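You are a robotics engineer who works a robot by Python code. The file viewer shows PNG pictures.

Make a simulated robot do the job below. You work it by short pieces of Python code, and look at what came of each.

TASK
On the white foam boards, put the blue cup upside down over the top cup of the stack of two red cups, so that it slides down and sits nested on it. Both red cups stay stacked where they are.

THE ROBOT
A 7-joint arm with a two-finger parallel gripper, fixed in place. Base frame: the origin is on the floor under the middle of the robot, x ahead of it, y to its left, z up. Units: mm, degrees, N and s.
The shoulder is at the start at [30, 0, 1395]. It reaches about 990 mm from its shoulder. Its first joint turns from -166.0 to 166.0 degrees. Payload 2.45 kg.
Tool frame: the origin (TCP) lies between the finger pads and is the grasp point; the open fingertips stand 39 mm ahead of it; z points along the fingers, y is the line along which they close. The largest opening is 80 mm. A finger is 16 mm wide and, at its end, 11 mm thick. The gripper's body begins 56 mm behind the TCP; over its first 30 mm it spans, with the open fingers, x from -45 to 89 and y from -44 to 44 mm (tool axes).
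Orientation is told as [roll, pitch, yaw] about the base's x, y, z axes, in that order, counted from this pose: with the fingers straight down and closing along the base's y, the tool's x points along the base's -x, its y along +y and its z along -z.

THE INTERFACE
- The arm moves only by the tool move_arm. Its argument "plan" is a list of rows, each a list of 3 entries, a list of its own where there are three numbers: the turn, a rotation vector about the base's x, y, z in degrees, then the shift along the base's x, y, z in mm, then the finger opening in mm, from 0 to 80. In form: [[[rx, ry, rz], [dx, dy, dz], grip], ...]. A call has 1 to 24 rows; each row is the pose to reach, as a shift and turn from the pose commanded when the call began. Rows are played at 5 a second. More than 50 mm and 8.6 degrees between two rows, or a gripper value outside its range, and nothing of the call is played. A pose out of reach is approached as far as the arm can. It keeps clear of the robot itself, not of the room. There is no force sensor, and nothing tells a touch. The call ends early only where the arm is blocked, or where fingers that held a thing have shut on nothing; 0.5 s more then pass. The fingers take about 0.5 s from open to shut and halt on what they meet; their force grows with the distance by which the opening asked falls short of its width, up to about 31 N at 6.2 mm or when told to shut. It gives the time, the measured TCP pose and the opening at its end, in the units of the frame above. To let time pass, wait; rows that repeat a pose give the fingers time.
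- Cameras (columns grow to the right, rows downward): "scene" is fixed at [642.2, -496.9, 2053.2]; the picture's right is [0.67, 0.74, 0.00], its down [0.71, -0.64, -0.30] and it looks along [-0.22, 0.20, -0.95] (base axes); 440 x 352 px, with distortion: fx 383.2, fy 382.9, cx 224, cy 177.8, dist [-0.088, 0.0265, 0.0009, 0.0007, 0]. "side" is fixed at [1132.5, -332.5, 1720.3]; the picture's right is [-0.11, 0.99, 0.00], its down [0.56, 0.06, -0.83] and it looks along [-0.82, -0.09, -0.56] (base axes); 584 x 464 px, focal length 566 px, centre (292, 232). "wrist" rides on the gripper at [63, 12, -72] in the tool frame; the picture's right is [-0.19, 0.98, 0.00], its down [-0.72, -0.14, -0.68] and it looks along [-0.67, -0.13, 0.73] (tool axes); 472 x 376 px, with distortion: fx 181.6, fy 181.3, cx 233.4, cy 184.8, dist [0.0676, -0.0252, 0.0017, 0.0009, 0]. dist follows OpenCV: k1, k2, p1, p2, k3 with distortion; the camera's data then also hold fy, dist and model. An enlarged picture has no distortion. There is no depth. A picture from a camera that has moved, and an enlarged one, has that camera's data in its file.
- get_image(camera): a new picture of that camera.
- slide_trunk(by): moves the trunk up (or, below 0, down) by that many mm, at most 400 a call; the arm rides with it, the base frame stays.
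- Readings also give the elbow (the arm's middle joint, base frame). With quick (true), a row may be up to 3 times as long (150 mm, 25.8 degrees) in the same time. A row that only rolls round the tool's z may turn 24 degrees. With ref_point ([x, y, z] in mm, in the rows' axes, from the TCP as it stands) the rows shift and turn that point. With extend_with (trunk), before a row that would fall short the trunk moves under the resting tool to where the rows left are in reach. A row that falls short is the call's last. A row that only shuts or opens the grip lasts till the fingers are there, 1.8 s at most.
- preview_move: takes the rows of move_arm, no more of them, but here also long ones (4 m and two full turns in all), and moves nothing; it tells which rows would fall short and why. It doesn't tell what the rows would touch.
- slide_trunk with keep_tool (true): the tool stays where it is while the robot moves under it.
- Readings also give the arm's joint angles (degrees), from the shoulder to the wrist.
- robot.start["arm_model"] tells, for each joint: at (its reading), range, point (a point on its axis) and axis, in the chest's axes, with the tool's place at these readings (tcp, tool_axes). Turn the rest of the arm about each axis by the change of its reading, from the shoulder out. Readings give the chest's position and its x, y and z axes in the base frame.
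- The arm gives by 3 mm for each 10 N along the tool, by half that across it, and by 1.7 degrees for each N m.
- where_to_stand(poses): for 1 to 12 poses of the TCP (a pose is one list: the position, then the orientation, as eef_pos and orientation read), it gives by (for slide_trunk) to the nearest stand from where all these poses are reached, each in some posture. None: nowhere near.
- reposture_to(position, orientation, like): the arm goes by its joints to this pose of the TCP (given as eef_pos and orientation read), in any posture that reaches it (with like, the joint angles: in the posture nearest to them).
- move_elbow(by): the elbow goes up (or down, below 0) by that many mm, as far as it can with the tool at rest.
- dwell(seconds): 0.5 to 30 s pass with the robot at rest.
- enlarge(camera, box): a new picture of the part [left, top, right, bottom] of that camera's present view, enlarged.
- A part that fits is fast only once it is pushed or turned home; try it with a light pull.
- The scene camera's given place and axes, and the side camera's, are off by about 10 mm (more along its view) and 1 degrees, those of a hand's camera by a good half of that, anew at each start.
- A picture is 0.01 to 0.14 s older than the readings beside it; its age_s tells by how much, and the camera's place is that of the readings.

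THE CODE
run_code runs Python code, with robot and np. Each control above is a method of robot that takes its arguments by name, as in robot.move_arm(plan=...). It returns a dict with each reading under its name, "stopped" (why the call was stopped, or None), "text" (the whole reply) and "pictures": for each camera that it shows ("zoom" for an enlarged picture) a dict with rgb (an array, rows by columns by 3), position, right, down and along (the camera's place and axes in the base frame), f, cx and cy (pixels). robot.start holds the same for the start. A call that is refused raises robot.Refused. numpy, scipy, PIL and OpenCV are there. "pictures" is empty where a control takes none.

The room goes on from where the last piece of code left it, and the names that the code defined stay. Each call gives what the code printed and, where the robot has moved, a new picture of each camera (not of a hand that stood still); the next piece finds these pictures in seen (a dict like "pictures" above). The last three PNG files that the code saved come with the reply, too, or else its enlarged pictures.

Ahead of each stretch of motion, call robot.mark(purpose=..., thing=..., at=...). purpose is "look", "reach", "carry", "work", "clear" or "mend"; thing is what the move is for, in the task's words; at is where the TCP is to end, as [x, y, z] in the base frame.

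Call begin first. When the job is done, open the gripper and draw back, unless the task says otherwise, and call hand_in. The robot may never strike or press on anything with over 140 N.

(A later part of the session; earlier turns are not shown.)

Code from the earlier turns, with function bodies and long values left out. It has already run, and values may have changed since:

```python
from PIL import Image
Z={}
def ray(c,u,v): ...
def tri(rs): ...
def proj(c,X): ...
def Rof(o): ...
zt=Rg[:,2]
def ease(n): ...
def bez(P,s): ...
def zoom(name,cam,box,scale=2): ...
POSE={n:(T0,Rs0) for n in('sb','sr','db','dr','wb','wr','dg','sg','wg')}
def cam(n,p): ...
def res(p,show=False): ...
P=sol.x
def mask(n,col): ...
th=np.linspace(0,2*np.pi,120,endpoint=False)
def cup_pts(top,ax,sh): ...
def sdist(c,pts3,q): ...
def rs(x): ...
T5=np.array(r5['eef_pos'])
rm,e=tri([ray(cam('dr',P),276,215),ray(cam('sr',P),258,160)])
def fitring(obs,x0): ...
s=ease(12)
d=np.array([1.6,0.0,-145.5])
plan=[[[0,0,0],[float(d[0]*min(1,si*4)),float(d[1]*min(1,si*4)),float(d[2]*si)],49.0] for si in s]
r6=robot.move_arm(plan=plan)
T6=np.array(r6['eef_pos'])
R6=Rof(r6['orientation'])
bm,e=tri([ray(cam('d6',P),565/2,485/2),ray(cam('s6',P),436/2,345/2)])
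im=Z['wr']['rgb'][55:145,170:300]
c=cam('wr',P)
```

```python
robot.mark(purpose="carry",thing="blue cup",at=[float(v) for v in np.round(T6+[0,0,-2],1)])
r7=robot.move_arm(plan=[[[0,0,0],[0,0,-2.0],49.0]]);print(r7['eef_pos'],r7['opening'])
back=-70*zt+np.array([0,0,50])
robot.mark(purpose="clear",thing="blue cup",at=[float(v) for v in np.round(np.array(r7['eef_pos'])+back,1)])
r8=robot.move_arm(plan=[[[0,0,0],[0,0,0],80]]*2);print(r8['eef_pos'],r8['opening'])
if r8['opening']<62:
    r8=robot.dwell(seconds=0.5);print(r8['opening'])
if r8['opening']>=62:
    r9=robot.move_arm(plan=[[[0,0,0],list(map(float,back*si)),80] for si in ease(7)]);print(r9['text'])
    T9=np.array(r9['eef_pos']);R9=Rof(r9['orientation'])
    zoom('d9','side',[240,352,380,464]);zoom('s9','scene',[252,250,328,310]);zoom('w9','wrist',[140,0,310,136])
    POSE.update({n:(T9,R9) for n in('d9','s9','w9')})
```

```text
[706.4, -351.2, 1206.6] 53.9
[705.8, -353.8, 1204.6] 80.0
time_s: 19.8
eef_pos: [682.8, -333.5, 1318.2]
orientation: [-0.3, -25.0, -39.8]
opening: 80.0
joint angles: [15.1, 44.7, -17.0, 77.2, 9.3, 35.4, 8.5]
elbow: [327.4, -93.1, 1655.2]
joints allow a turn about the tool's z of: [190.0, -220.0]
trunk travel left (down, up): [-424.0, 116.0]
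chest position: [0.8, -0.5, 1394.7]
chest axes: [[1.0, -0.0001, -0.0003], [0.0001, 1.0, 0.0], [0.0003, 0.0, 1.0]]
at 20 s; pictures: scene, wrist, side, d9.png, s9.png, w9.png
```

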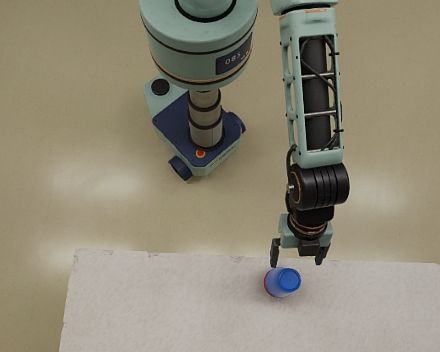

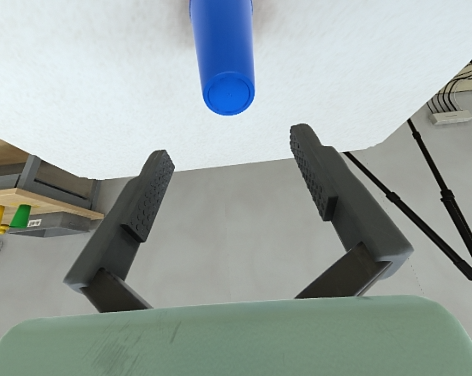

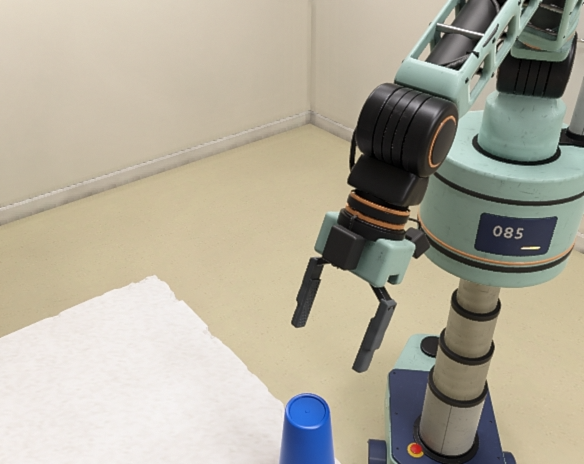

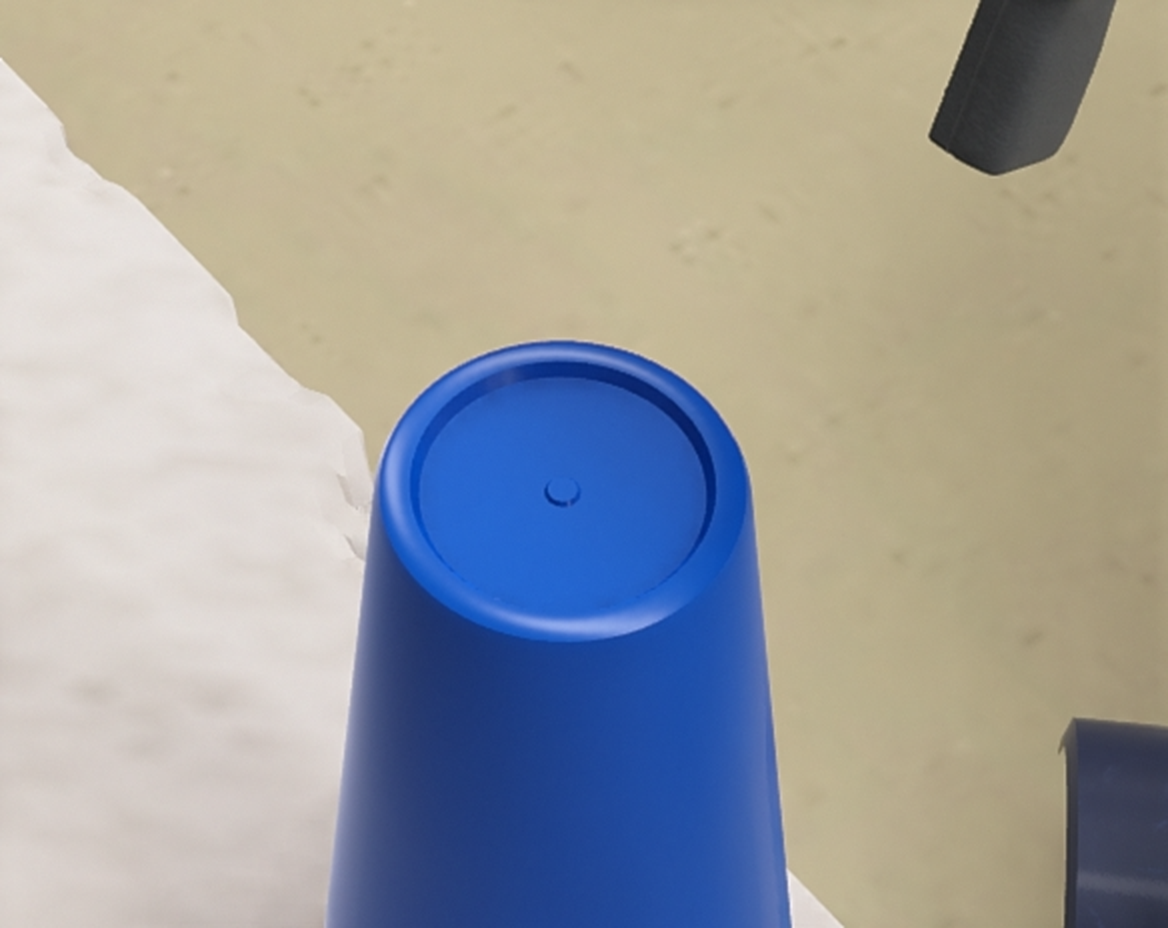

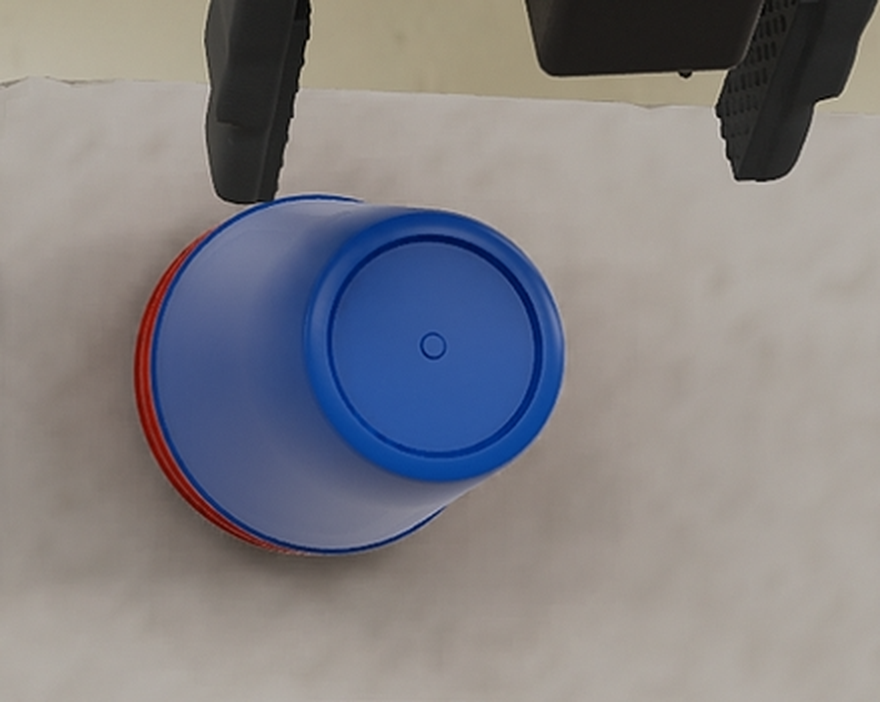

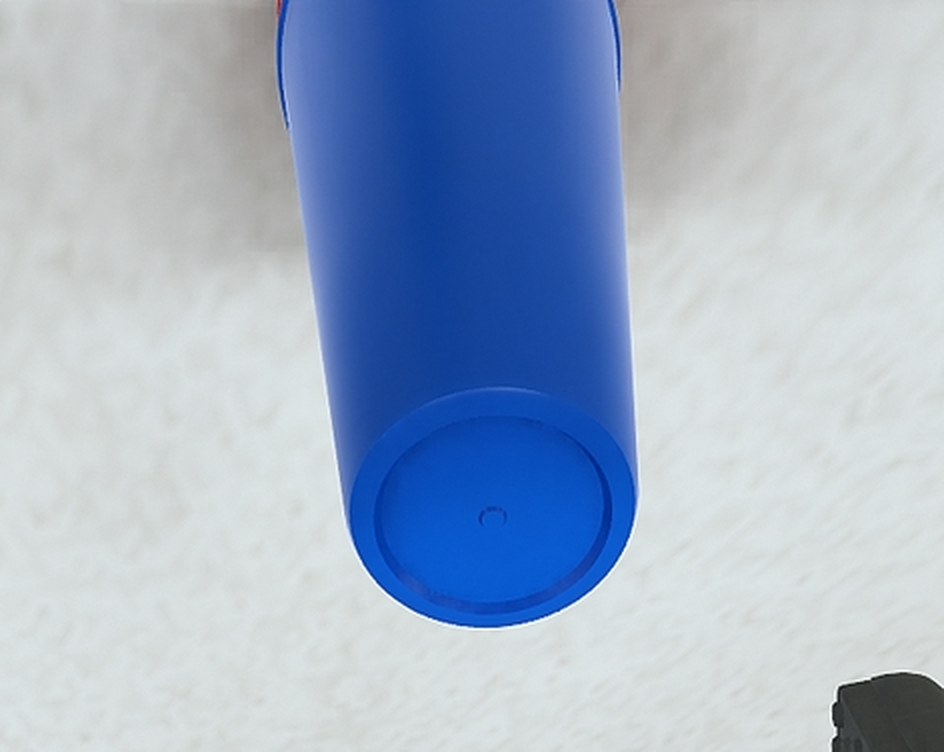

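```python
bm,e=tri([ray(cam('d9',P),562/2,491/2),ray(cam('s9',P),433/2,346/2)]);print('blue mark',bm,e,'minus red mark at start',bm-rm)
```

```text
blue mark [ 716.370377   -363.66205474 1201.27641798] [array([ 0. , -0.1, -0. ]), array([-0. ,  0.1,  0. ])] minus red mark at start [-1.01442962 -0.04061384 15.84163164]
at 20 s; pictures: none, as the robot has not moved
```

Request:
hand_in()

```text
Handed in.
```

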